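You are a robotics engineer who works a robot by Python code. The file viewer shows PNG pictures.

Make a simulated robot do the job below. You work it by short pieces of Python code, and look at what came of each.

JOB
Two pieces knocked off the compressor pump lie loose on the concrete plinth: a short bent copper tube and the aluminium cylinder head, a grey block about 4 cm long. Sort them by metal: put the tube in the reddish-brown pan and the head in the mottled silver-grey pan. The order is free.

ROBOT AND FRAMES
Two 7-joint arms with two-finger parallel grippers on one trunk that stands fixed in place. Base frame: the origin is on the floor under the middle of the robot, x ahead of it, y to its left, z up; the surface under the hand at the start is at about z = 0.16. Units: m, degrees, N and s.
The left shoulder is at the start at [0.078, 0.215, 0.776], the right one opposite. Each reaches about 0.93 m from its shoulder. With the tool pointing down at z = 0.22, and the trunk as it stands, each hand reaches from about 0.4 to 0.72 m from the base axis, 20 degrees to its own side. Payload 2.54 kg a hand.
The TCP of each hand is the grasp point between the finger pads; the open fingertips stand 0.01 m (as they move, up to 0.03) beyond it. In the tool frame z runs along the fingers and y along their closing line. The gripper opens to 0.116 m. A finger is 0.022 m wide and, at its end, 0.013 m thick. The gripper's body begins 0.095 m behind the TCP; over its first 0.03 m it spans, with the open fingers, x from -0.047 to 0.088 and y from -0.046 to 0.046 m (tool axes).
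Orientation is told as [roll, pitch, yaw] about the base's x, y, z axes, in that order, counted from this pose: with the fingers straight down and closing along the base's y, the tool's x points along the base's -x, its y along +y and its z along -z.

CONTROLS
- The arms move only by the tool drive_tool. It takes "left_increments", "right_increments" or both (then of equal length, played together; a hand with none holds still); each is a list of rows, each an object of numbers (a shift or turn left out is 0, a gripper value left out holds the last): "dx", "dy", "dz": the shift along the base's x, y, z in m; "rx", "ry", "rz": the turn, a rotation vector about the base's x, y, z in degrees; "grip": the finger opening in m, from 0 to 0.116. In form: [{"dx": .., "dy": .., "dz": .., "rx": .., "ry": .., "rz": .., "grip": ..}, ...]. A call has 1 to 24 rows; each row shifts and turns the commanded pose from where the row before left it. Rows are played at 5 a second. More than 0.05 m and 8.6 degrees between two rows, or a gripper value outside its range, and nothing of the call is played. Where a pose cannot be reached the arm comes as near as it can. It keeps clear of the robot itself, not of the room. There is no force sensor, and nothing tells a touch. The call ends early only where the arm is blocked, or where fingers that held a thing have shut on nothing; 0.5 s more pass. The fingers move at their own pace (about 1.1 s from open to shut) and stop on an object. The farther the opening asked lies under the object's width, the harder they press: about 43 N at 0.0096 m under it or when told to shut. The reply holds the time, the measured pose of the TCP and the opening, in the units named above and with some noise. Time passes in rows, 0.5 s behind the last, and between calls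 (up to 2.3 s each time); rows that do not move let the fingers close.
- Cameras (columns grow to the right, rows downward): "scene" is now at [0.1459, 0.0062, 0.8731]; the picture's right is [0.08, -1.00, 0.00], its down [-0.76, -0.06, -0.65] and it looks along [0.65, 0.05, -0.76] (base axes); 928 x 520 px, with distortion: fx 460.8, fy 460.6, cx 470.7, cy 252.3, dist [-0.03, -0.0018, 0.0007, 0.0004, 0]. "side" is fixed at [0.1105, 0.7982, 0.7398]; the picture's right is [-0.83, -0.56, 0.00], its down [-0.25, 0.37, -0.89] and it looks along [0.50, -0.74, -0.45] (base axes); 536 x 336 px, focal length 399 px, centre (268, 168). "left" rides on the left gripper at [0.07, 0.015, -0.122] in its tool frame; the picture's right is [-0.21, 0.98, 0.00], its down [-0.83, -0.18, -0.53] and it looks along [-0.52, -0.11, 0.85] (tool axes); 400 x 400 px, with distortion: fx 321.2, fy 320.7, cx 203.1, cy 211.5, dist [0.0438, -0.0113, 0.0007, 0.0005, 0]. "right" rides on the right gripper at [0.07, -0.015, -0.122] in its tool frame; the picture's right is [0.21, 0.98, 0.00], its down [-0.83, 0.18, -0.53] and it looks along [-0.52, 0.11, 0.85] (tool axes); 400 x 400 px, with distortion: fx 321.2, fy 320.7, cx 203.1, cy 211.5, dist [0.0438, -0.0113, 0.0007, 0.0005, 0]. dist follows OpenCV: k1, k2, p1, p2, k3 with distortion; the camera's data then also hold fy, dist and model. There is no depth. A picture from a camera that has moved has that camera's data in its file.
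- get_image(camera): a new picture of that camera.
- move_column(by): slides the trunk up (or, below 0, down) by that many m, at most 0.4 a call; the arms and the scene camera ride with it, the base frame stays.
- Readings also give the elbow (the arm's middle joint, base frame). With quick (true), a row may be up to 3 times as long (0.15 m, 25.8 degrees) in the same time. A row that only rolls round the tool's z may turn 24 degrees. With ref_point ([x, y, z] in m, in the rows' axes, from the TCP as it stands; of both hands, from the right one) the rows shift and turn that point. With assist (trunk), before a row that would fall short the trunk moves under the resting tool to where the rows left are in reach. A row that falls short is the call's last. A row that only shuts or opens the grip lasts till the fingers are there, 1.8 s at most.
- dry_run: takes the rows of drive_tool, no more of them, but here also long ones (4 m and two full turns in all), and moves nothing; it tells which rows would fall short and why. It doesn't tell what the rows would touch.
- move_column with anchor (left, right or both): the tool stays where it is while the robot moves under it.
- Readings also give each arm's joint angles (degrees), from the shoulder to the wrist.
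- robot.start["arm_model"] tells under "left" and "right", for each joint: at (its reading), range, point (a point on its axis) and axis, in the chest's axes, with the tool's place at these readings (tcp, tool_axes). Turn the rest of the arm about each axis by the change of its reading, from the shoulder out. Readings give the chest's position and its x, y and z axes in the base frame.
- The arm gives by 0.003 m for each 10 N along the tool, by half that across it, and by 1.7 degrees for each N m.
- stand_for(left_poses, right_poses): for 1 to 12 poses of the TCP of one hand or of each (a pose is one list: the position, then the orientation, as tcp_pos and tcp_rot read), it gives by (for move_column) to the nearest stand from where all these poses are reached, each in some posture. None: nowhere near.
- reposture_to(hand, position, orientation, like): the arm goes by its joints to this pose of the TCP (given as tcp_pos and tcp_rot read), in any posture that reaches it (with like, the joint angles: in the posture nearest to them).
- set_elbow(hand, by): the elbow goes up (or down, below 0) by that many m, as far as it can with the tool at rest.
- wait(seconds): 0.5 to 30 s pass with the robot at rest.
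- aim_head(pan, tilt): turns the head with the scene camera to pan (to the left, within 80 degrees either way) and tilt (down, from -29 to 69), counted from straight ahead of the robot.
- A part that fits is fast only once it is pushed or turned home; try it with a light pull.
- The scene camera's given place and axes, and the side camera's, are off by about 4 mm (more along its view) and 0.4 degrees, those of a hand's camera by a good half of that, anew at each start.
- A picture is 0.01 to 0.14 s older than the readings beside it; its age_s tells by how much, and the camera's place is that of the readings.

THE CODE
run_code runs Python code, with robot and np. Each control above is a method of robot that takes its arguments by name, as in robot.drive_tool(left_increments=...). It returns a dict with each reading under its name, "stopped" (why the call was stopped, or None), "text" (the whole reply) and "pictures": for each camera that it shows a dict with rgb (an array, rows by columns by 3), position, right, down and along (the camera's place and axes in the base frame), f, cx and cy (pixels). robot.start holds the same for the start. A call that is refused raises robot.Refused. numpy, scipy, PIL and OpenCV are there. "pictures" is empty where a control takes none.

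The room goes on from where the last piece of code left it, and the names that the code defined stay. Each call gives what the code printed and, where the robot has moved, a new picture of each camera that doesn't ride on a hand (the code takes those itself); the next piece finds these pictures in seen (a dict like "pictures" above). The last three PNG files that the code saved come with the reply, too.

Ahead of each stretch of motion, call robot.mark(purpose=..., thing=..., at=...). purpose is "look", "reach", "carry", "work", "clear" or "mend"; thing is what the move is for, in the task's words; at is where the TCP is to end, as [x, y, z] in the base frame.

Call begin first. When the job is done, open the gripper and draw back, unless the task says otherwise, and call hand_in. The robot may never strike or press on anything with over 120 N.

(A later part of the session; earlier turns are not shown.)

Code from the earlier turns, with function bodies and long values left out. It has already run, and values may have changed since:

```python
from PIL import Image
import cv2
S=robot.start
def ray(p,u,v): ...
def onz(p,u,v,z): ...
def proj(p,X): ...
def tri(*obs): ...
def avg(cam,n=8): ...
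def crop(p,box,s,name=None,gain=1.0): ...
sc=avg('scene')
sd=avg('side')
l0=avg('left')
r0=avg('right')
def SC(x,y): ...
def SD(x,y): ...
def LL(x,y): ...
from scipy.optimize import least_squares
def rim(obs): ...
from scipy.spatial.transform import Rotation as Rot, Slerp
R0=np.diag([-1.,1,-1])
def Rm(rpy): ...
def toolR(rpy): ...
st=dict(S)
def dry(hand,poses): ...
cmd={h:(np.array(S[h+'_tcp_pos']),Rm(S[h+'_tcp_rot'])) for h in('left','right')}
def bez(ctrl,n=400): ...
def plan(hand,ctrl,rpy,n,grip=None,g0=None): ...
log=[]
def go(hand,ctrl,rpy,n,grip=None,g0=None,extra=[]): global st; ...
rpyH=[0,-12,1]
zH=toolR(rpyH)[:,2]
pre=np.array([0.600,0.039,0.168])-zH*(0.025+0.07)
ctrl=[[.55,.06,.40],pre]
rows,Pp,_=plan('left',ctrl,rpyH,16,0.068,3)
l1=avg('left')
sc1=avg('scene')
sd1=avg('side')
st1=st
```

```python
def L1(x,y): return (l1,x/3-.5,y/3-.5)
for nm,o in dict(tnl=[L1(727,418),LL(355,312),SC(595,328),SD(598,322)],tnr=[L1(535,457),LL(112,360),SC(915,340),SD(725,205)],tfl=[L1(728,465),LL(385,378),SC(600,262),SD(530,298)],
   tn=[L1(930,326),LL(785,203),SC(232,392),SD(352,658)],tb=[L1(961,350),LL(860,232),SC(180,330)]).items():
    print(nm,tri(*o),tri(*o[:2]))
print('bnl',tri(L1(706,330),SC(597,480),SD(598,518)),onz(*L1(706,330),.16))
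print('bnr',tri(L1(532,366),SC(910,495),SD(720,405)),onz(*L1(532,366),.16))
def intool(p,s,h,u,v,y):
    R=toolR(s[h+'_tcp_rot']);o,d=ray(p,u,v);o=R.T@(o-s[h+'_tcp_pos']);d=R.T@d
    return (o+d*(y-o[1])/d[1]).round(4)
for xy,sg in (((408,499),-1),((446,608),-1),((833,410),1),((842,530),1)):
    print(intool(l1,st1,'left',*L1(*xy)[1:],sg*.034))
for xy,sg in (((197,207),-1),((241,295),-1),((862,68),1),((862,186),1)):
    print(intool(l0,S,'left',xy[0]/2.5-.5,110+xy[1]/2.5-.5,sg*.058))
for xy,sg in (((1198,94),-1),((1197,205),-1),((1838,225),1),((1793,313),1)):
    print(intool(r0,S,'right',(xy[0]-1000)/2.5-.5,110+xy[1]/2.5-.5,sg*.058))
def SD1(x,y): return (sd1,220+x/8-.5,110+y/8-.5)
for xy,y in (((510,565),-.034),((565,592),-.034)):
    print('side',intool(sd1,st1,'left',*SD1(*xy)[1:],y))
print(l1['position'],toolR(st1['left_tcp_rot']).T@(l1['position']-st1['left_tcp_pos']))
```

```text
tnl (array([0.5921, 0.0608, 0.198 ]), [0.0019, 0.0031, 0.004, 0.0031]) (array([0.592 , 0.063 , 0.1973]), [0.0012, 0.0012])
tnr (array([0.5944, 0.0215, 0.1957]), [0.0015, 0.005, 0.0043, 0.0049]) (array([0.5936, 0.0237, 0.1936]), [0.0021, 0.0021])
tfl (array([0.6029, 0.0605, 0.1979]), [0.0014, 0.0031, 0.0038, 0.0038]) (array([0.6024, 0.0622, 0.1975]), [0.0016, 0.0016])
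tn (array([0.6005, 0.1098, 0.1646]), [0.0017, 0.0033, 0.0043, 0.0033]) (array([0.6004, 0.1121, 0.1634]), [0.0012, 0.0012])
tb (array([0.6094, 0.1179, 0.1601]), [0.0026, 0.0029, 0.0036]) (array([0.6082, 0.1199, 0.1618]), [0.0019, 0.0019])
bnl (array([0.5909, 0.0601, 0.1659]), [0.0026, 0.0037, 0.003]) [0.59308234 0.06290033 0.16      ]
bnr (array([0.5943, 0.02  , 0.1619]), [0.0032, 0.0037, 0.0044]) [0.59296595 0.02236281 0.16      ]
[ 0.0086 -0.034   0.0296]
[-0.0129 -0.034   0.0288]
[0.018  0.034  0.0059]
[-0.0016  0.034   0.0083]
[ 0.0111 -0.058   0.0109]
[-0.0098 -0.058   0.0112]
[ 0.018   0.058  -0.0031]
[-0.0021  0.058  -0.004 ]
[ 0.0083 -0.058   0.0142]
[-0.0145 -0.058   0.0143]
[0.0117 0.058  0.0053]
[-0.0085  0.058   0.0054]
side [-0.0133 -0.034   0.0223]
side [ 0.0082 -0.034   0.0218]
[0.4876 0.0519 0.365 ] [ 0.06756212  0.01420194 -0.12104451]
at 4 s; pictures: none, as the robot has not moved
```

```python
CAMS=['scene','side','left','right']
def adj(p,e):
    A=np.stack([p['right'],p['down'],p['along']],1);q=dict(p)
    q['position']=np.array(p['position'])+A@e[:3]
    B=A@Rot.from_rotvec(e[3:]).as_matrix();q['right'],q['down'],q['along']=B.T
    return q
PT={ 'tnl':[('left',L1(727,418),1.5),('left',LL(355,312),1),('scene',SC(595,328),1),('side',SD(598,322),.7)],
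 'tnr':[('left',L1(535,457),1.5),('left',LL(112,360),1),('scene',SC(915,340),1),('side',SD(725,205),.7)],
 'tfl':[('left',L1(728,465),1.5),('left',LL(385,378),1),('scene',SC(600,262),1),('side',SD(530,298),.7)],
 'bnl':[('left',L1(706,330),2),('scene',SC(597,480),1),('side',SD(598,518),.7)],
 'tn':[('left',L1(930,326),.7),('left',LL(785,203),.5),('scene',SC(232,392),.5),('side',SD(352,658),.5)],
 'tb':[('left',L1(961,350),1),('left',LL(850,222),1),('scene',SC(182,338),1)],
 'tf':[('left',LL(940,372),.7),('scene',SC(183,188),.7)],
 'speck':[('left',L1(822,329),.5),('scene',SC(400,433),.4)]}
def C0(x,y): return (l0,x/2.5-.5,110+y/2.5-.5)
def CR(x,y): return (r0,(x-1000)/2.5-.5,110+y/2.5-.5)
def SDa(x,y): return (sd,170+x/6-.5,y/6-.5)
def SCb(x,y): return (sc,590+x/5-.5,20+y/5-.5)
# finger obs: cam, obs, sigma, state, hand, sx, sy, ext key
FO=[('left',C0(197,207),1,S,'left',1,-1,'open'),('left',C0(241,295),1,S,'left',-1,-1,'open'),('left',C0(862,68),1,S,'left',1,1,'open'),('left',C0(862,186),1,S,'left',-1,1,'open'),
('right',CR(1198,94),1,S,'right',1,-1,'open'),('right',CR(1197,205),1,S,'right',-1,-1,'open'),('right',CR(1838,225),1,S,'right',1,1,'open'),('right',CR(1793,313),1,S,'right',-1,1,'open'),
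('left',L1(408,499),1,st1,'left',1,-1,'68'),('left',L1(446,608),1,st1,'left',-1,-1,'68'),('left',L1(833,410),1,st1,'left',1,1,'68'),('left',L1(842,530),1,st1,'left',-1,1,'68'),
('side',SD1(510,565),.7,st1,'left',-1,-1,'68'),('side',SD1(565,592),.7,st1,'left',1,-1,'68'),
('side',SDa(446,518),1,S,'left',-1,-1,'open'),('side',SDa(512,530),1,S,'left',1,-1,'open'),
('side',SDa(908,418),1,S,'right',-1,-1,'open'),('side',SDa(950,425),1,S,'right',1,-1,'open'),
('scene',SCb(610,797),1,S,'right',-1,-1,'open'),('scene',SCb(632,853),1,S,'right',1,-1,'open'),
('scene',(sc1,400+662/7-.5,210+688/7-.5),.7,st1,'left',1,-1,'68')]
def BA():
    names=list(PT);ek=sorted({f[-1] for f in FO})
    x0=np.r_[np.zeros(24),np.concatenate([tri(*[o[1] for o in PT[n]])[0] for n in names]),np.full(len(ek),.02)]
    sig=np.concatenate([[.003,.003,.005]+[np.radians(.3)]*3]*2+[[.002,.002,.003]+[np.radians(.2)]*3]*2)
    def res(x):
        E={c:x[6*i:6*i+6] for i,c in enumerate(CAMS)};out=[x[:24]/sig];ex=dict(zip(ek,x[24+3*len(names):]))
        for i,n in enumerate(names):
            for c,(p,u,v),s in PT[n]: out.append((proj(adj(p,E[c]),x[24+3*i:27+3*i])[0]-[u,v])/s)
        for c,(p,u,v),s,stt,h,sx,sy,k in FO:
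            X=np.array(stt[h+'_tcp_pos'])+toolR(stt[h+'_tcp_rot'])@[sx*.0105,sy*stt[h+'_width']/2,ex[k]]
            out.append((proj(adj(p,E[c]),X)[0]-[u,v])/s)
        out.append([(ex['open']-.01)/.001])
        return np.concatenate(out)
    r=least_squares(res,x0,loss='soft_l1',x_scale=1e-3);sd_=np.sqrt(np.diag(np.linalg.inv(r.jac.T@r.jac)))
    for i,c in enumerate(CAMS): print(c,(r.x[6*i:6*i+3]*1e3).round(1),np.degrees(r.x[6*i+3:6*i+6]).round(2))
    for i,n in enumerate(names): print(n,r.x[24+3*i:27+3*i].round(4),sd_[24+3*i:27+3*i].round(4))
    print(dict(zip(ek,r.x[24+3*len(names):].round(4))),'max res',np.abs(r.fun).max().round(2))
    return {c:r.x[6*i:6*i+6] for i,c in enumerate(CAMS)},{n:r.x[24+3*i:27+3*i] for i,n in enumerate(names)}
E,X=BA()
```

```text
scene [-1.3 -1.1  6.1] [ 0.11 -0.05 -0.1 ]
side [-0.2  1.9  1.9] [-0.01  0.07  0.01]
left [-1.4  0.1  4.1] [-0.36 -0.26 -0.2 ]
right [-1.6 -0.6  0.4] [ 0.02 -0.03 -0.03]
tnl [0.5945 0.0594 0.198 ] [0.0016 0.0009 0.0025]
tnr [0.5964 0.0204 0.1959] [0.0018 0.0011 0.003 ]
tfl [0.6054 0.0587 0.1977] [0.0016 0.0009 0.0025]
bnl [0.593  0.0593 0.1647] [0.0018 0.0011 0.003 ]
tn [0.6034 0.1078 0.1637] [0.0011 0.0008 0.002 ]
tb [0.6107 0.1148 0.1639] [0.0017 0.0011 0.0029]
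tf [0.6345 0.1188 0.1626] [0.0022 0.0013 0.0036]
speck [0.6047 0.0862 0.1534] [0.0061 0.0019 0.011 ]
{'68': np.float64(0.0225), 'open': np.float64(0.009)} max res 2.81
at 4 s; pictures: none, as the robot has not moved
```

```python
gH=np.array([0.5985,0.0397,0.196]);rpyH=[0,-12,2]
robot.mark(purpose='reach',thing='aluminium cylinder head',at=gH.tolist())
go('left',[gH],rpyH,6,extra=[{'grip':0.028}])
l2=avg('left');sd2=avg('side');st2=st
crop(l2,(0,0,400,400),3,'a.png',1.4)
crop(sd2,(220,120,340,240),8,'b.png',1.5)
```

```text
None time: 6.3
left_tcp_pos: [0.5987, 0.0393, 0.1977]
left_tcp_rot: [-0.2, -12.1, 1.9]
left_width: 0.042
left_joint angles: [56.6, 13.6, -96.1, 62.0, 53.7, -57.6, 63.7]
left_elbow: [0.3631, 0.2821, 0.5853]
right_tcp_pos: [0.6313, -0.2139, 0.4815]
right_tcp_rot: [0.0, -0.1, 0.0]
right_width: 0.1159
right_joint angles: [62.4, 33.4, -54.8, 79.4, 63.4, -103.1, 35.8]
right_elbow: [0.3528, -0.3946, 0.6477]
left joints allow a turn about the tool's z of: [240.0, -140.0]
trunk travel left (down, up): [-0.013, 0.276]
chest position: [0.0481, -0.0002, 0.776]
chest axes: [[1.0, 0.0, 0.0], [0.0, 1.0, 0.0], [0.0, 0.0, 1.0]]
head pan, tilt: [4.6, 49.6]
at 6 s; pictures: scene, side, a.png, b.png
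```

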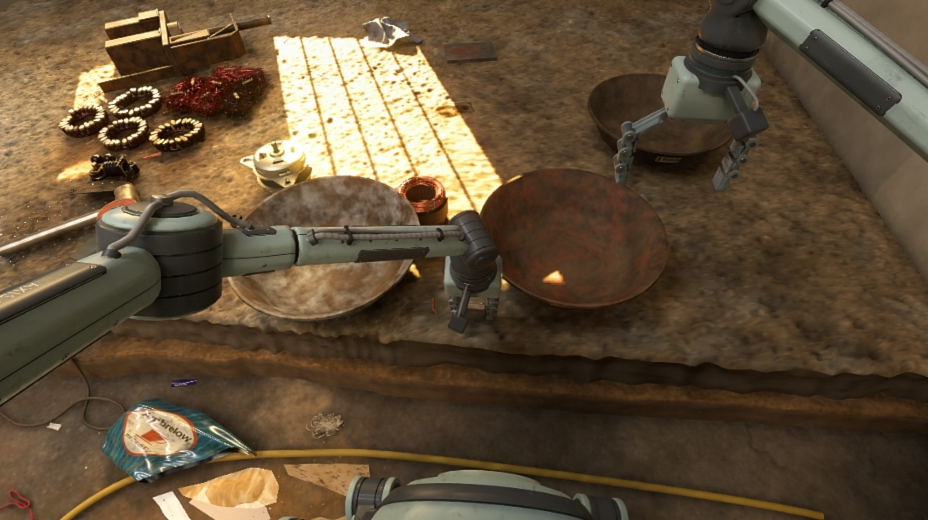

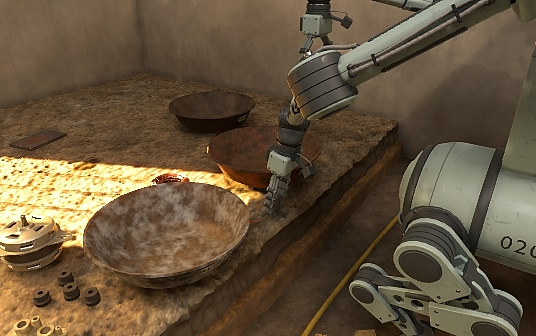

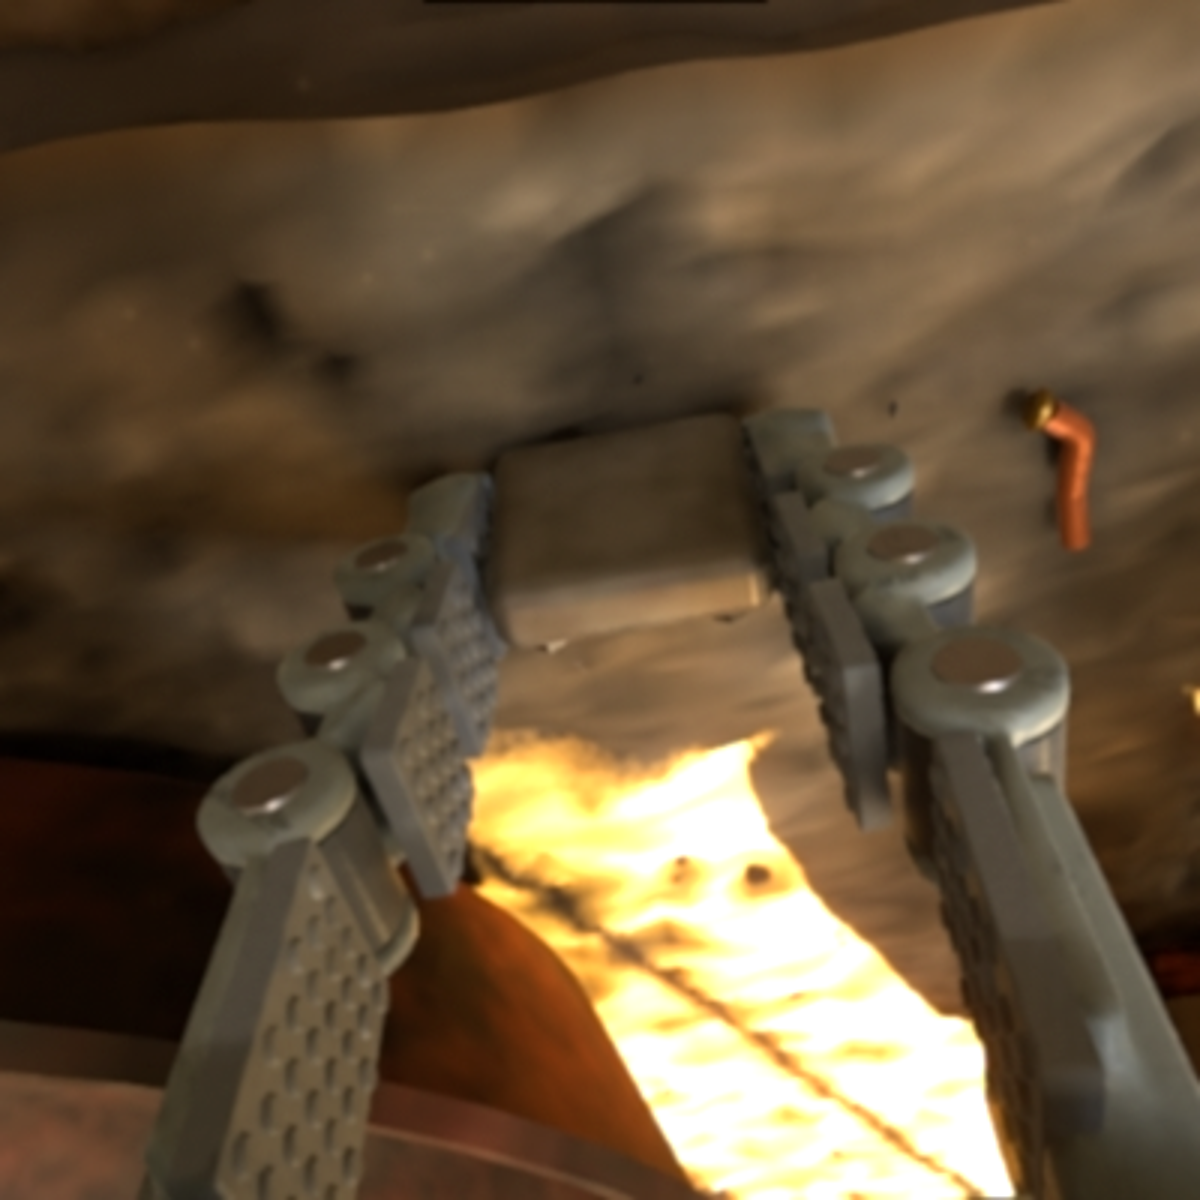

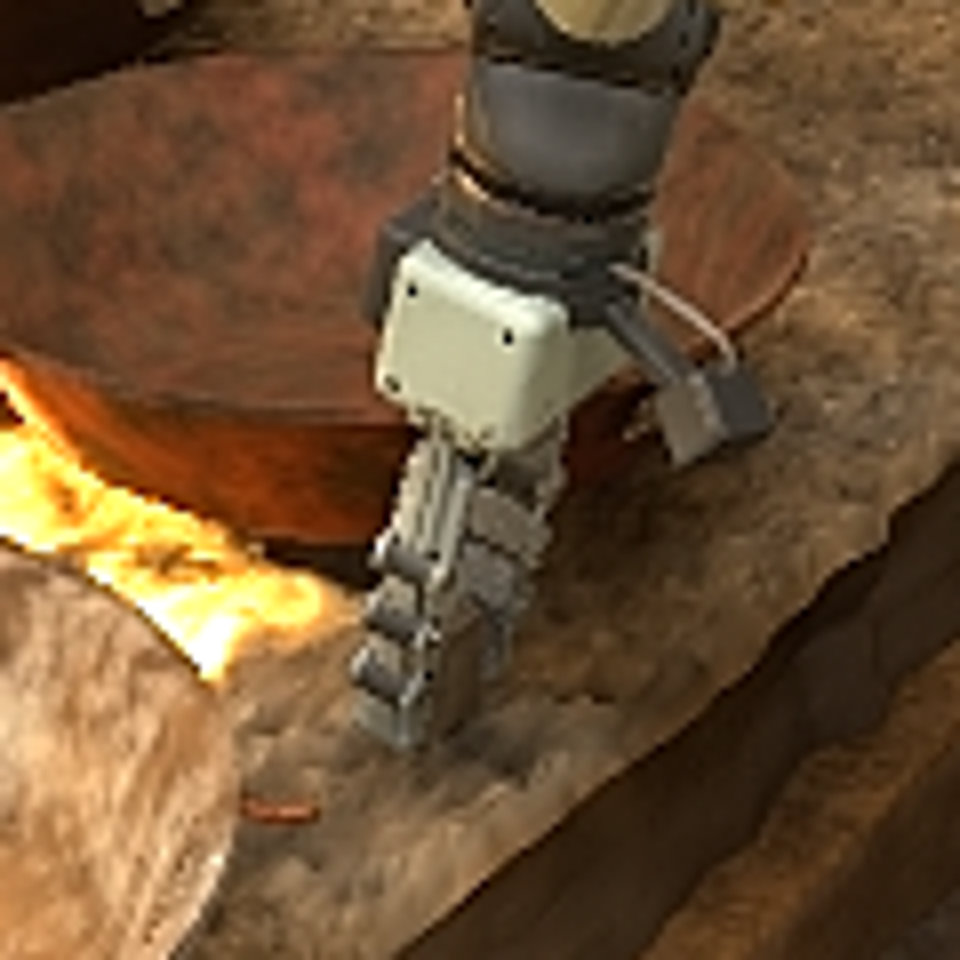

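```python
def ortho(p,c,z,h=.025,n=41):
    g=np.linspace(-h,h,n);xx,yy=np.meshgrid(c[0]+g,c[1]+g)
    uv=proj(p,np.stack([xx.ravel(),yy.ravel(),np.full(n*n,z)],1)).astype(np.float32).reshape(n,n,2)
    a=cv2.remap(p['rgb'].astype(np.float32),uv[...,0],uv[...,1],cv2.INTER_CUBIC)
    a=np.log(np.clip(a,3,None));a=cv2.GaussianBlur(a,(0,0),1)-cv2.GaussianBlur(a,(0,0),7)
    return a/np.linalg.norm(a)
def sweep(p,q,c,h=.025):
    zs=np.arange(.14,.24,.001);s=[(ortho(p,c,z,h)*ortho(q,c,z,h)).sum() for z in zs]
    return round(zs[np.argmax(s)],3),round(float(max(s)),2)
A_=adj(sc,E['scene'])
for dx in(-.09,-.06,-.03,0,.03,.06,.09):
    print('silver',dx,[tuple(map(float,sweep(A_,adj(l0,E['left']),(.688+dx,.32+dy)))) for dy in(-.09,-.06,-.03,0,.03,.06,.09)])
for dx in(-.09,-.06,-.03,0,.03,.06,.09):
    print('red',dx,[tuple(map(float,sweep(A_,adj(r0,E['right']),(.748+dx,-.13+dy)))) for dy in(-.09,-.06,-.03,0,.03,.06,.09)])
for c in[(.62,.08),(.65,.08),(.58,.09),(.66,.05),(.58,.13)]:
    print('plinth',c,sweep(A_,adj(l0,E['left']),c,.02),sweep(A_,adj(sd,E['side']),c,.02))
```

```text
silver -0.09 [(0.152, 0.25), (0.146, 0.22), (0.14, 0.35), (0.174, 0.54), (0.165, 0.67), (0.173, 0.48), (0.208, 0.57)]
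silver -0.06 [(0.157, 0.45), (0.167, 0.66), (0.162, 0.98), (0.162, 0.98), (0.162, 0.98), (0.163, 0.92), (0.166, 0.77)]
silver -0.03 [(0.165, 0.39), (0.163, 0.98), (0.162, 0.97), (0.162, 0.97), (0.162, 0.98), (0.162, 0.98), (0.163, 0.94)]
silver 0 [(0.164, 0.91), (0.163, 0.98), (0.162, 0.98), (0.162, 0.98), (0.162, 0.99), (0.162, 0.99), (0.164, 0.92)]
silver 0.03 [(0.166, 0.92), (0.162, 0.99), (0.162, 0.99), (0.162, 0.98), (0.162, 0.99), (0.162, 0.98), (0.165, 0.91)]
silver 0.06 [(0.169, 0.82), (0.163, 0.97), (0.162, 0.98), (0.162, 0.98), (0.162, 0.99), (0.163, 0.97), (0.17, 0.88)]
silver 0.09 [(0.195, 0.56), (0.169, 0.82), (0.167, 0.88), (0.163, 0.94), (0.162, 0.95), (0.168, 0.89), (0.179, 0.84)]
red -0.09 [(0.224, 0.3), (0.189, 0.16), (0.14, 0.2), (0.166, 0.17), (0.165, 0.28), (0.157, 0.26), (0.205, 0.28)]
red -0.06 [(0.163, 0.47), (0.163, 0.61), (0.164, 0.9), (0.164, 0.94), (0.163, 0.94), (0.163, 0.79), (0.218, 0.29)]
red -0.03 [(0.166, 0.6), (0.163, 0.85), (0.164, 0.9), (0.165, 0.96), (0.164, 0.96), (0.163, 0.95), (0.168, 0.61)]
red 0 [(0.165, 0.7), (0.164, 0.9), (0.163, 0.9), (0.165, 0.88), (0.164, 0.89), (0.163, 0.94), (0.165, 0.82)]
red 0.03 [(0.165, 0.84), (0.163, 0.93), (0.163, 0.92), (0.163, 0.92), (0.163, 0.92), (0.162, 0.93), (0.165, 0.87)]
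red 0.06 [(0.167, 0.78), (0.163, 0.9), (0.163, 0.93), (0.163, 0.93), (0.163, 0.93), (0.164, 0.9), (0.171, 0.78)]
red 0.09 [(0.193, 0.76), (0.17, 0.72), (0.164, 0.88), (0.164, 0.92), (0.164, 0.9), (0.17, 0.8), (0.174, 0.57)]
plinth (0.62, 0.08) (np.float64(0.158), 0.65) (np.float64(0.159), 0.56)
plinth (0.65, 0.08) (np.float64(0.16), 0.93) (np.float64(0.16), 0.75)
plinth (0.58, 0.09) (np.float64(0.158), 0.9) (np.float64(0.159), 0.81)
plinth (0.66, 0.05) (np.float64(0.157), 0.67) (np.float64(0.16), 0.78)
plinth (0.58, 0.13) (np.float64(0.157), 0.93) (np.float64(0.157), 0.79)
at 6 s; pictures: none, as the robot has not moved
```

```python
PANS={'silver':(.688,.3195),'red':(.7484,-.1304)}
def box(x,y,z,n=4):
    return np.array(np.meshgrid(np.linspace(*x,n),np.linspace(*y,n),np.linspace(*z,n*2))).reshape(3,-1).T
def hand_pts(w):
    return np.vstack([box((-.012,.012),(-w/2-.014,w/2+.014),(0,.04)),box((-.014,.014),(-w/2-.024,w/2+.024),(-.05,.01)),box((-.012,.012),(-.045,.045),(-.095,-.05)),box((-.047,.03),(-.046,.046),(-.16,-.095)),box((.05,.1),(-.04,.04),(-.15,-.1))])
prof=np.array([[0,.163],[.09,.163],[.12,.175],[.15,.21],[.177,.252]])
tt=np.linspace(0,4,80);prof=np.stack([np.interp(tt,range(5),prof[:,i]) for i in(0,1)],1)
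def clear(Pp,rpy,w):
    out=[]
    for p in Pp:
        Q=p+hand_pts(w)@toolR(rpy).T;m=9
        for c in PANS.values():
            rz=np.stack([np.hypot(Q[:,0]-c[0],Q[:,1]-c[1]),Q[:,2]],1)
            m=min(m,np.linalg.norm(rz[:,None]-prof[None],axis=2).min())
        out.append(round(float(m),3))
    return out
pH=np.array([.68,.315,.2015])
ctrl=[[.575,.04,.39],[.645,.31,.44],pH]
rows,Pp,_=plan('left',ctrl,rpyH,20);cl=clear(Pp,rpyH,.042);print(np.c_[Pp.round(3),cl])
t=robot.dry_run(left_increments=rows)['text'];print(t)
if min(cl[:-4])>.012 and 'every row' in t:
    robot.mark(purpose='carry',thing='aluminium cylinder head',at=pH.tolist())
    go('left',ctrl,rpyH,20)
    l3=avg('left');sd3=avg('side');st3=st
    crop(l3,(0,0,400,400),3,'a.png',1.2)
    crop(sd3,(100,160,260,300),6,'b.png',1.3)
```

```text
[[0.598 0.04  0.196 0.015]
 [0.598 0.04  0.204 0.015]
 [0.596 0.041 0.217 0.014]
 [0.595 0.043 0.234 0.015]
 [0.594 0.049 0.254 0.016]
 [0.594 0.058 0.277 0.028]
 [0.595 0.073 0.301 0.039]
 [0.598 0.093 0.323 0.044]
 [0.603 0.119 0.342 0.05 ]
 [0.61  0.149 0.355 0.062]
 [0.619 0.182 0.361 0.069]
 [0.629 0.215 0.359 0.07 ]
 [0.639 0.245 0.347 0.078]
 [0.649 0.27  0.329 0.089]
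 [0.658 0.288 0.306 0.093]
 [0.664 0.3   0.282 0.077]
 [0.67  0.308 0.259 0.055]
 [0.674 0.312 0.239 0.034]
 [0.677 0.314 0.222 0.018]
 [0.679 0.315 0.21  0.005]
 [0.68  0.315 0.202 0.001]]
every row is in reach
None time: 10.6
left_tcp_pos: [0.681, 0.3175, 0.2033]
left_tcp_rot: [-0.3, -12.0, 2.0]
left_width: 0.042
left_joint angles: [56.7, 29.5, -86.0, 42.0, 75.1, -48.6, 18.7]
left_elbow: [0.3411, 0.3695, 0.603]
right_tcp_pos: [0.6313, -0.2138, 0.4814]
right_tcp_rot: [0.0, -0.1, 0.0]
right_width: 0.1159
right_joint angles: [62.4, 33.4, -54.8, 79.4, 63.4, -103.1, 35.8]
right_elbow: [0.3528, -0.3946, 0.6477]
left joints allow a turn about the tool's z of: [190.0, -150.0]
trunk travel left (down, up): [-0.013, 0.276]
chest position: [0.0482, -0.0002, 0.7761]
chest axes: [[1.0, 0.0, -0.0002], [0.0, 1.0, -0.0001], [0.0002, 0.0001, 1.0]]
head pan, tilt: [4.6, 49.6]
at 11 s; pictures: scene, side, a.png, b.png
```

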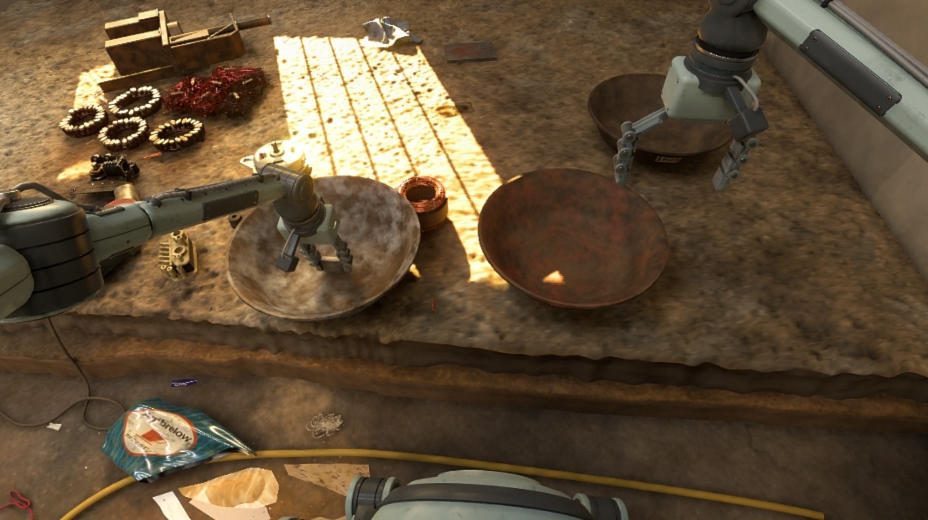

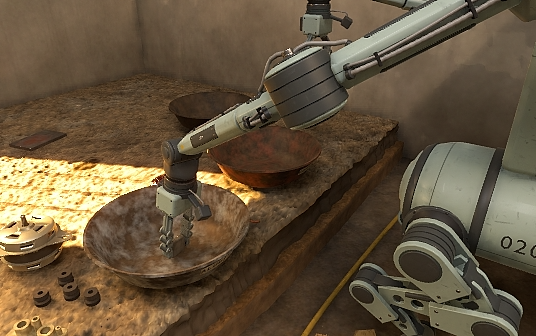

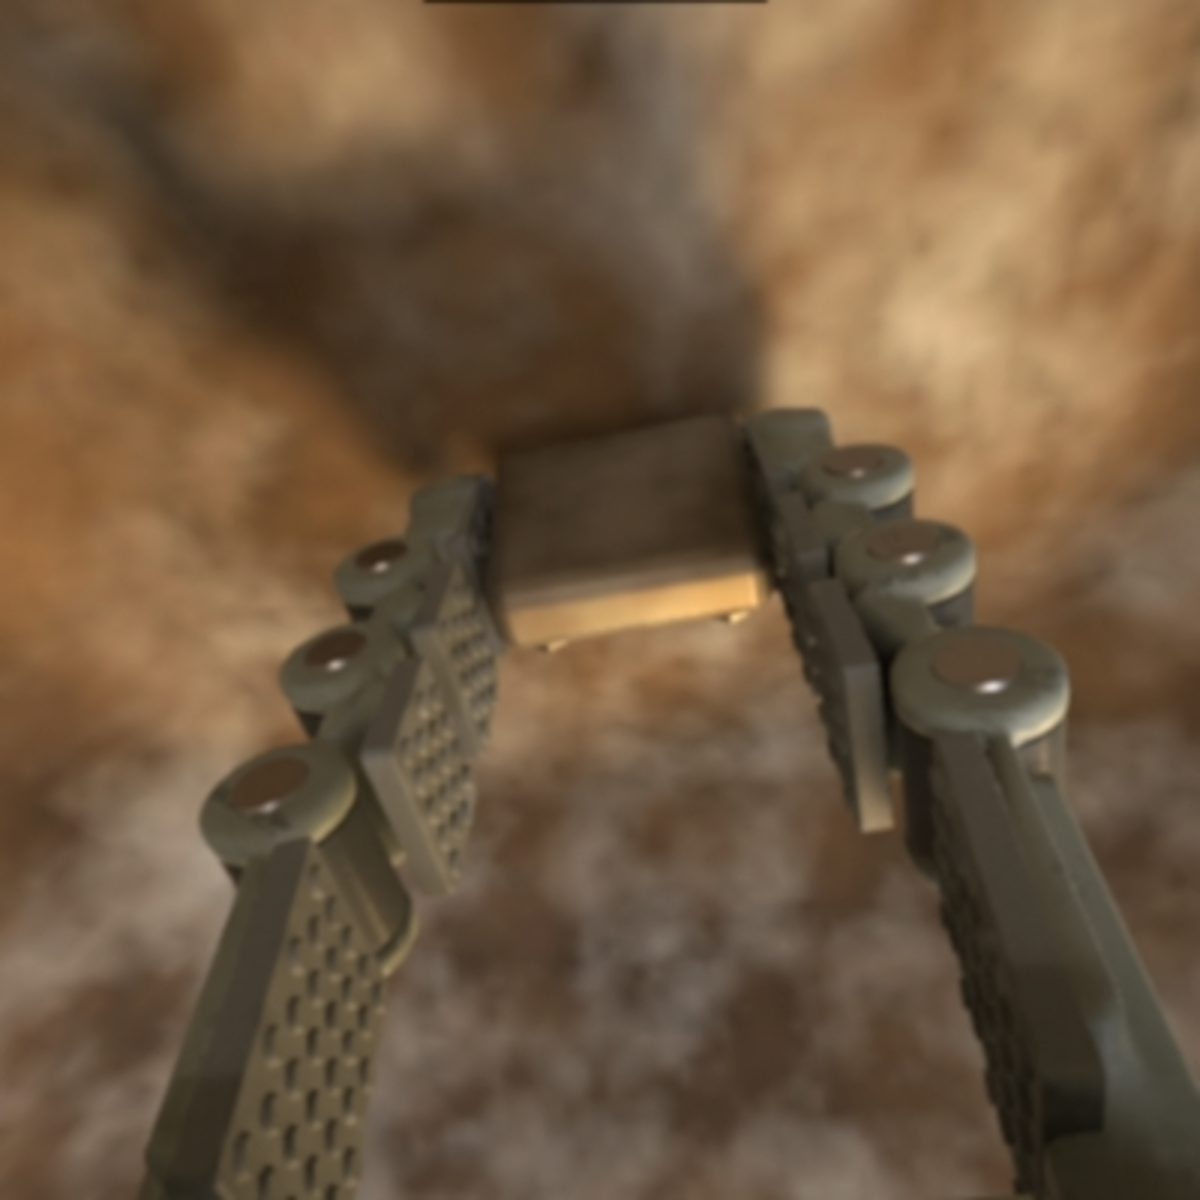

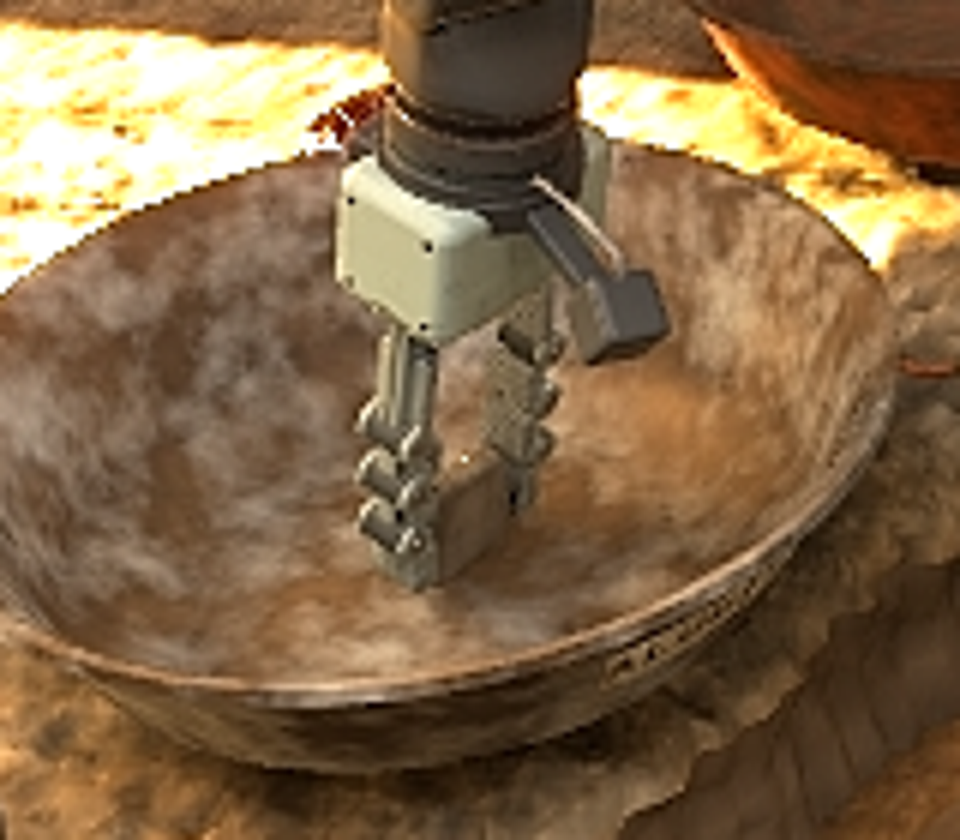

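```python
pH2=pH-[0,0,.002]
robot.mark(purpose='carry',thing='aluminium cylinder head',at=pH2.tolist())
st=robot.drive_tool(left_increments=[{'dz':-.002}]);cmd['left']=(pH2,cmd['left'][1]);print(st['left_tcp_pos'],st['stopped'])
outL=np.array([.58,.34,.43])
rows,Pp,r1=plan('left',[[.655,.315,.34],outL],rpyH,11)
robot.mark(purpose='clear',thing='aluminium cylinder head',at=outL.tolist())
st=robot.drive_tool(left_increments=[{'grip':.07}]+rows);cmd['left']=(Pp[-1],r1);print(st['text'])
l4=avg('left');sc4=avg('scene');st4=st
crop(l4,(0,0,400,400),3,'a.png',1.2)
crop(sc4,(220,160,520,340),4,'b.png',1.3)
crop(l2,(280,110,390,200),10,'c.png',1.6)
```

```text
[0.6795, 0.3158, 0.202] None
time: 14.5
left_tcp_pos: [0.5799, 0.3386, 0.4303]
left_tcp_rot: [-0.1, -12.2, 2.0]
left_width: 0.0695
left_joint angles: [73.9, 62.8, -87.8, 98.1, 73.1, -69.6, 40.1]
left_elbow: [0.2489, 0.5162, 0.7282]
right_tcp_pos: [0.6313, -0.2138, 0.4816]
right_tcp_rot: [0.0, -0.1, 0.0]
right_width: 0.1159
right_joint angles: [62.5, 33.4, -54.8, 79.4, 63.5, -103.1, 35.8]
right_elbow: [0.3489, -0.3944, 0.6485]
left joints allow a turn about the tool's z of: [210.0, -130.0]
trunk travel left (down, up): [-0.013, 0.276]
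chest position: [0.0492, 0.0002, 0.7772]
chest axes: [[1.0, 0.0, 0.0001], [0.0, 1.0, 0.0], [-0.0001, 0.0, 1.0]]
head pan, tilt: [4.6, 49.6]
at 15 s; pictures: scene, side, a.png, b.png, c.png
```

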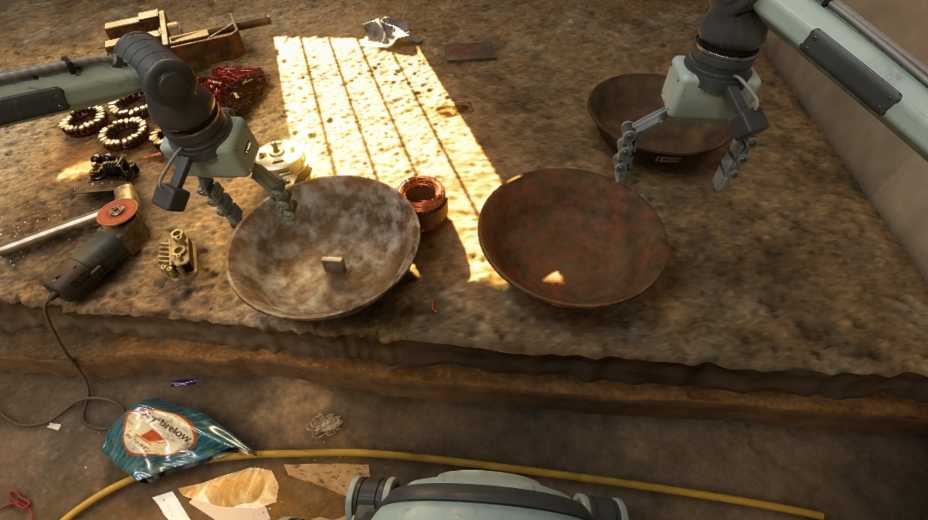

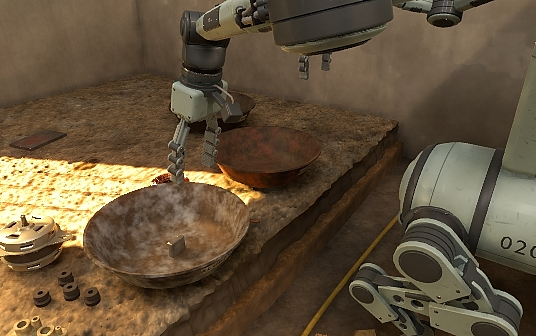

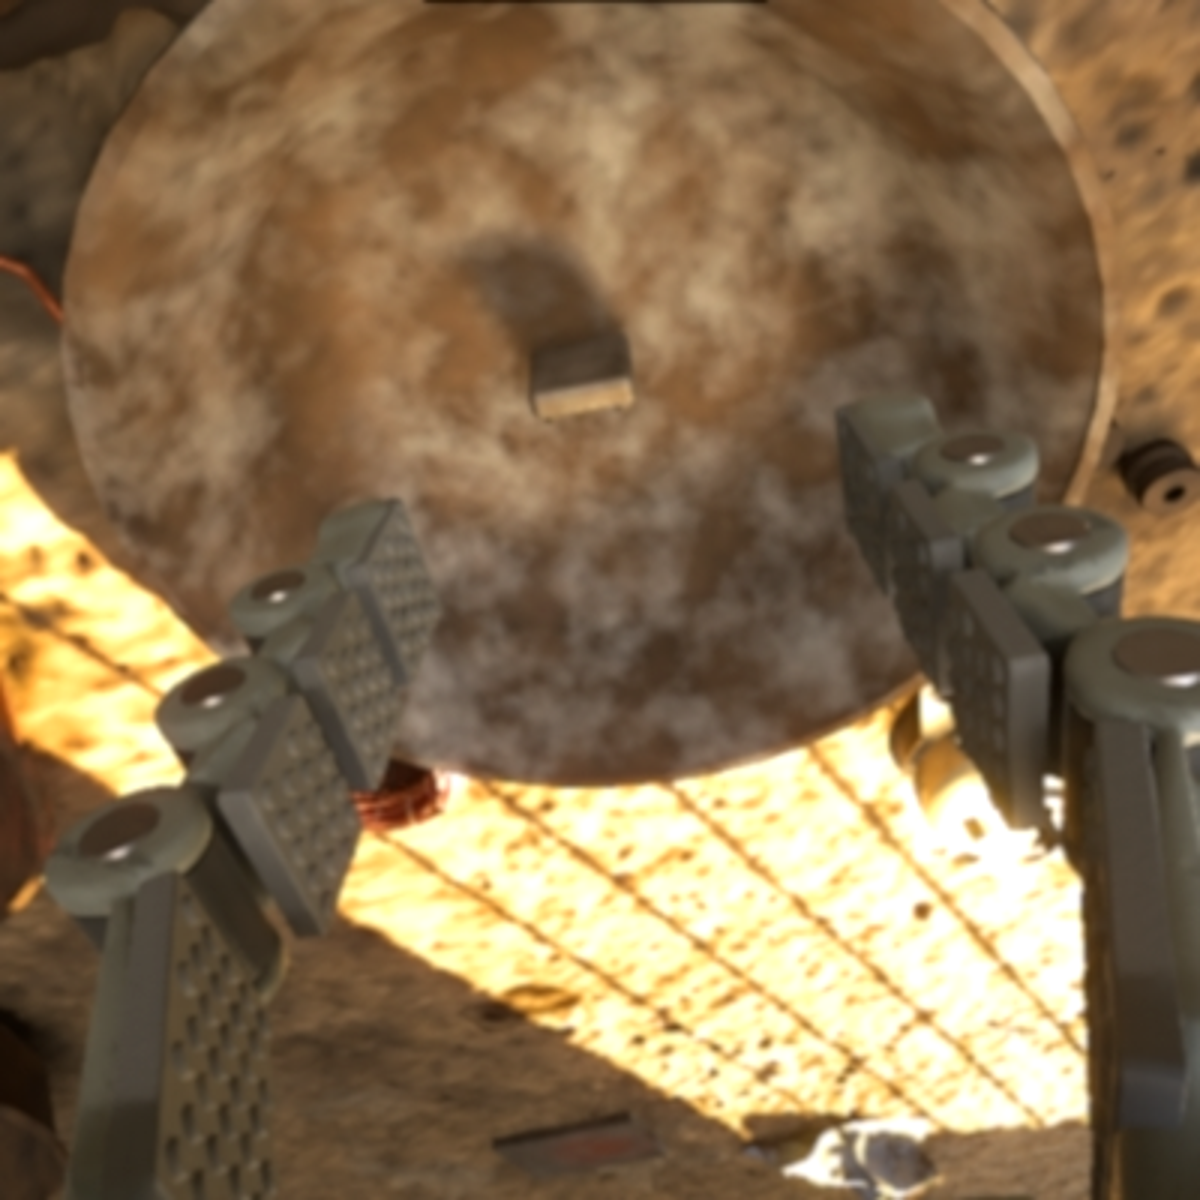

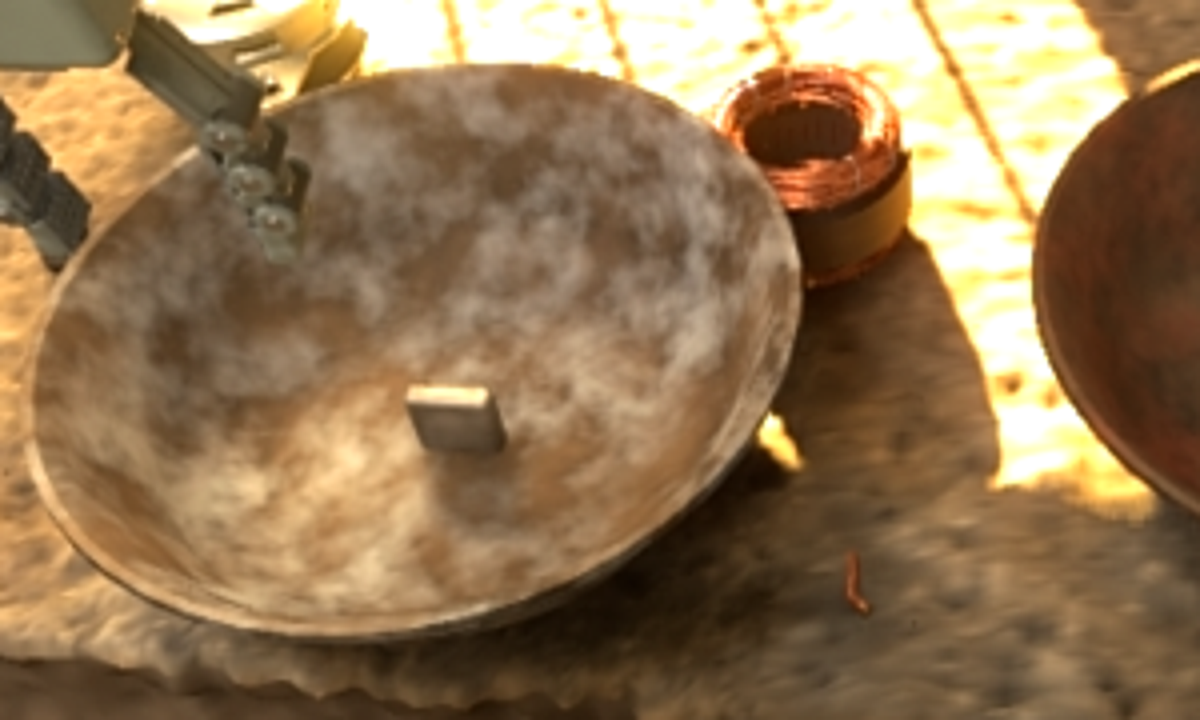

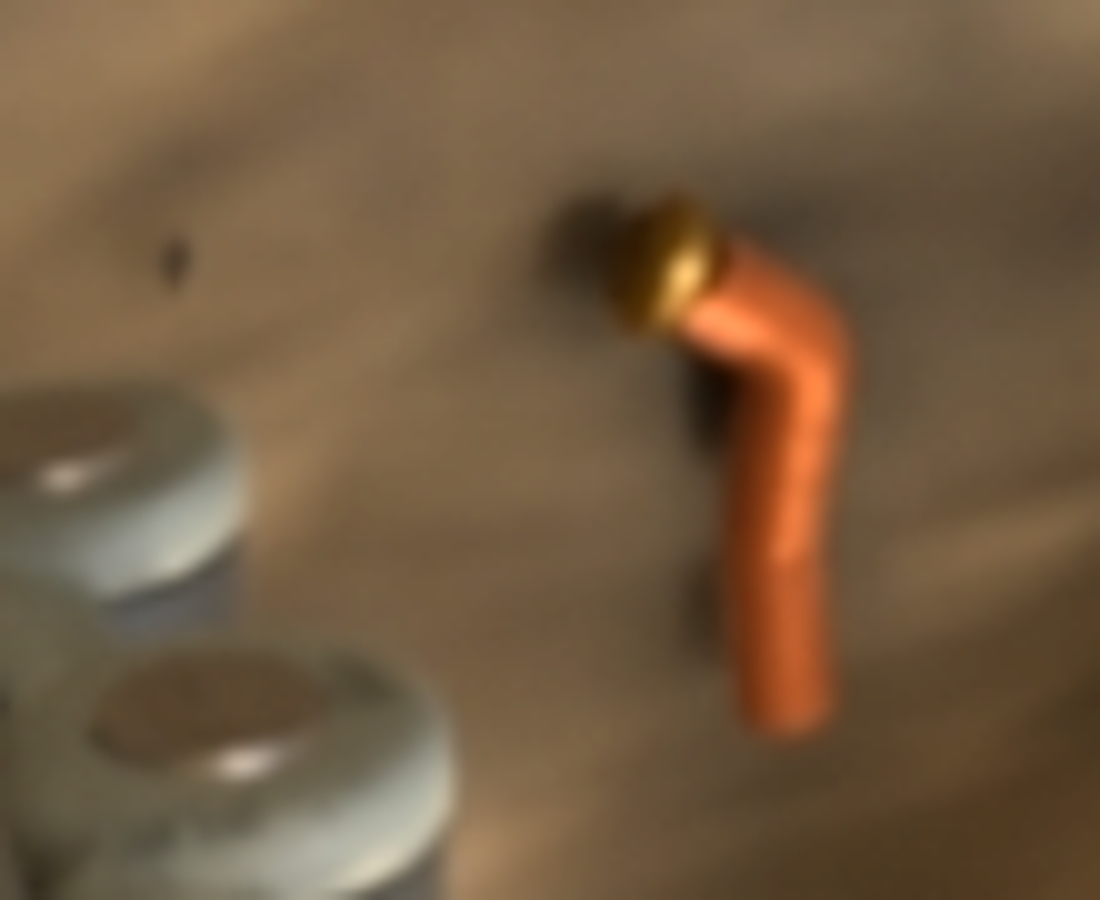

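```python
def L2c(x,y): return (l2,280+x/10-.5,110+y/10-.5)
def L2(x,y): return (l2,x/3-.5,y/3-.5)
def L4(x,y): return (l4,x/3-.5,y/3-.5)
PT['tn'].append(('left',L2c(665,265),1))
PT['tb']+= [('left',L2c(795,345),1.5),('left',L4(20,268),1)]
PT['tf']+= [('left',L2c(788,720),1.5)]
PT['speck'].append(('left',L2c(175,262),.7))
FO+=[('left',L2(492,476),1.5,st2,'left',1,-1,'42'),('left',L2(742,421),1.5,st2,'left',1,1,'42')]
E,X=BA()
for xy in((665,265),(795,345),(775,560),(788,720)): print(onz(adj(l2,E['left']),*L2c(*xy)[1:],.1625).round(4))
for c in[(.62,.10),(.65,.09),(.58,.09),(.58,.11),(.585,.0),(.575,.04)]:
    print('plinth',c,sweep(A_,adj(l2,E['left']),c,.015),sweep(adj(l0,E['left']),adj(l2,E['left']),c,.015),sweep(adj(l0,E['left']),adj(l1,E['left']),c,.015))
for pt in(8,10,12,14):
    rpyT=[0,-pt,9];zT=toolR(rpyT)[:,2]
    gT=np.array([.623,.117,.162])-zT*.029;preT=gT-zT*.035
    ctrl=[[.56,.02,.42],[.565,.10,.36],preT]
    rows,Pp,_=plan('right',ctrl,rpyT,18,.03,2)
    d=gT-preT
    print(pt,gT.round(4),clear(Pp,rpyT,.03),clear([gT],rpyT,.03),robot.dry_run(right_increments=rows+[dict(dx=d[0],dy=d[1],dz=d[2]-.003)])['text'])
    print(np.linalg.norm(gT-zT*.235-[.078,-.215,.776]))
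```

```text
scene [-1.2 -1.2  4.8] [ 0.05 -0.11 -0.16]
side [-0.1  2.   0.7] [-0.04  0.07 -0.03]
left [-1.8  0.6  4.4] [-0.15 -0.16 -0.27]
right [-1.6 -0.6  0.5] [ 0.02 -0.03 -0.03]
tnl [0.5944 0.0595 0.197 ] [0.0016 0.0008 0.0025]
tnr [0.5963 0.0204 0.1952] [0.0018 0.001  0.0029]
tfl [0.6053 0.0587 0.1968] [0.0016 0.0009 0.0024]
bnl [0.5928 0.0594 0.1638] [0.0018 0.0011 0.0029]
tn [0.6025 0.1083 0.1628] [0.0011 0.0007 0.0019]
tb [0.608  0.1152 0.1633] [0.0012 0.0008 0.0019]
tf [0.6335 0.1196 0.1619] [0.0015 0.0009 0.0021]
speck [0.6068 0.0877 0.1482] [0.0051 0.0015 0.0089]
{'42': np.float64(0.0346), '68': np.float64(0.0229), 'open': np.float64(0.0092)} max res 3.89
[0.6018 0.1088 0.1625]
[0.6079 0.1158 0.1625]
[0.6214 0.1169 0.1625]
[0.6329 0.1193 0.1625]
plinth (0.62, 0.1) (np.float64(0.148), 0.44) (np.float64(0.161), 0.32) (np.float64(0.16), 0.31)
plinth (0.65, 0.09) (np.float64(0.172), 0.21) (np.float64(0.15), 0.3) (np.float64(0.222), 0.32)
plinth (0.58, 0.09) (np.float64(0.16), 0.62) (np.float64(0.155), 0.86) (np.float64(0.157), 0.78)
plinth (0.58, 0.11) (np.float64(0.149), 0.57) (np.float64(0.155), 0.77) (np.float64(0.155), 0.74)
plinth (0.585, 0.0) (np.float64(0.151), 0.63) (np.float64(0.152), 0.82) (np.float64(0.154), 0.75)
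plinth (0.575, 0.04) (np.float64(0.157), 0.75) (np.float64(0.152), 0.87) (np.float64(0.154), 0.85)
8 [0.619  0.1164 0.1907] [0.189, 0.187, 0.184, 0.18, 0.174, 0.165, 0.154, 0.142, 0.128, 0.113, 0.098, 0.083, 0.072, 0.044, 0.026, 0.011, 0.007, 0.003, 0.001] [0.001] right hand would fall short: row 19 (row 19: joint 2 at its end (1 is at the shoulder); short by 0.018 m and 0.0 degrees; no clear posture reaches the last pose from here; it does with the tool turned by [24.0, -18.0, 3.0] degrees about the base axes; with assist the robot looks for a place from which the rows are in reach)
0.6996657588354619
10 [0.618  0.1162 0.1906] [0.189, 0.187, 0.184, 0.18, 0.174, 0.165, 0.153, 0.142, 0.128, 0.113, 0.098, 0.083, 0.072, 0.044, 0.026, 0.012, 0.007, 0.004, 0.003] [0.001] right hand would fall short: row 19 (row 19: joint 2 at its end (1 is at the shoulder); short by 0.007 m and 0.0 degrees; no clear posture reaches the last pose from here; it does with the tool turned by [24.0, -18.0, 4.0] degrees about the base axes; with assist the robot looks for a place from which the rows are in reach)
0.6932233175269249
12 [0.617  0.1161 0.1904] [0.189, 0.187, 0.184, 0.18, 0.174, 0.165, 0.153, 0.142, 0.128, 0.112, 0.098, 0.084, 0.073, 0.044, 0.026, 0.013, 0.008, 0.005, 0.004] [0.002] every row is in reach
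0.687051577989274
14 [0.6161 0.1159 0.1901] [0.189, 0.187, 0.184, 0.18, 0.174, 0.165, 0.153, 0.142, 0.128, 0.112, 0.098, 0.084, 0.073, 0.045, 0.026, 0.014, 0.009, 0.007, 0.006] [0.003] every row is in reach
0.6811655168684162
at 15 s; pictures: scene, side
```

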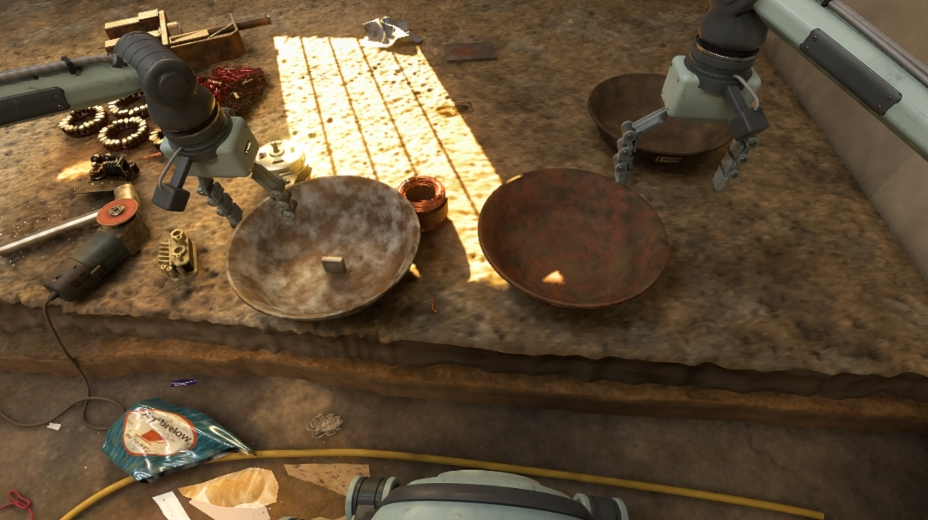

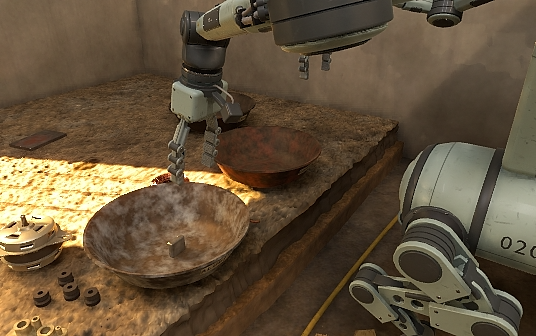

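```python
FO=FO[:-2];E,X=BA()
A_=adj(sc,E['scene'])
def intoolx(p,s,h,u,v,x):
    R=toolR(s[h+'_tcp_rot']);o,d=ray(p,u,v);o=R.T@(o-s[h+'_tcp_pos']);d=R.T@d
    return (o+d*(x-o[0])/d[0]).round(4)
B2=adj(l2,E['left'])
for nm,xy,x in(('knuckle out',(1070,685),.011),('knuckle c',(978,662),.013),('link out',(1060,790),.006),('link out',(1190,1050),.006),('knuckle out',(198,825),.011),('link out',(238,880),.006),('link out',(150,1140),.006)):
    print(nm,intoolx(B2,st2,'left',*L2(*xy)[1:],x))
B4=adj(l4,E['left']);A4=adj(sc4,E['scene'])
ob=[(B4,*L4(*xy)[1:]) for xy in((62,330),(75,210),(130,95),(205,5),(85,460),(150,570),(600,786),(800,748),(1116,350),(1085,150),(985,3))]+[(A4,220+x/4-.5,160+y/4-.5) for x,y in((802,290),(775,395),(690,505),(600,570),(350,640),(120,580),(25,430),(500,64),(745,155))]
q,e=rim(ob);print(q,e);PANS['silver']=tuple(q[:2])
for o in ob[:3]+ob[11:14]: print(onz(*o,q[2]).round(4))
```

```text
scene [-1.2 -1.2  4.5] [ 0.05 -0.12 -0.15]
side [-0.1  2.1  0.6] [-0.04  0.07 -0.03]
left [-1.7  0.5  4.3] [-0.15 -0.16 -0.27]
right [-1.6 -0.6  0.5] [ 0.02 -0.03 -0.03]
tnl [0.5943 0.0596 0.1971] [0.0016 0.0008 0.0025]
tnr [0.5963 0.0206 0.1952] [0.0018 0.001  0.0029]
tfl [0.6052 0.0589 0.1968] [0.0016 0.0009 0.0025]
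bnl [0.5928 0.0596 0.1639] [0.0018 0.0011 0.0029]
tn [0.6024 0.1085 0.1629] [0.0011 0.0008 0.0019]
tb [0.6079 0.1154 0.1634] [0.0012 0.0008 0.0019]
tf [0.6334 0.1198 0.162 ] [0.0015 0.001  0.0021]
speck [0.6067 0.0879 0.1483] [0.0051 0.0016 0.0089]
{'68': np.float64(0.023), 'open': np.float64(0.0092)} max res 3.91
knuckle out [ 0.011   0.0432 -0.0466]
knuckle c [ 0.013   0.0362 -0.0437]
link out [ 0.006   0.0396 -0.0542]
link out [ 0.006   0.0383 -0.0787]
knuckle out [ 0.011  -0.041  -0.0462]
link out [ 0.006  -0.0377 -0.0496]
link out [ 0.006  -0.0352 -0.076 ]
[0.6881 0.3197 0.2506 0.1731] 0.0028252307095549545
[0.5981 0.1714 0.2506]
[0.5668 0.1946 0.2506]
[0.5433 0.2239 0.2506]
[0.7172 0.1488 0.2506]
[0.6541 0.1509 0.2506]
[0.5922 0.1764 0.2506]
at 15 s; pictures: none, as the robot has not moved
```

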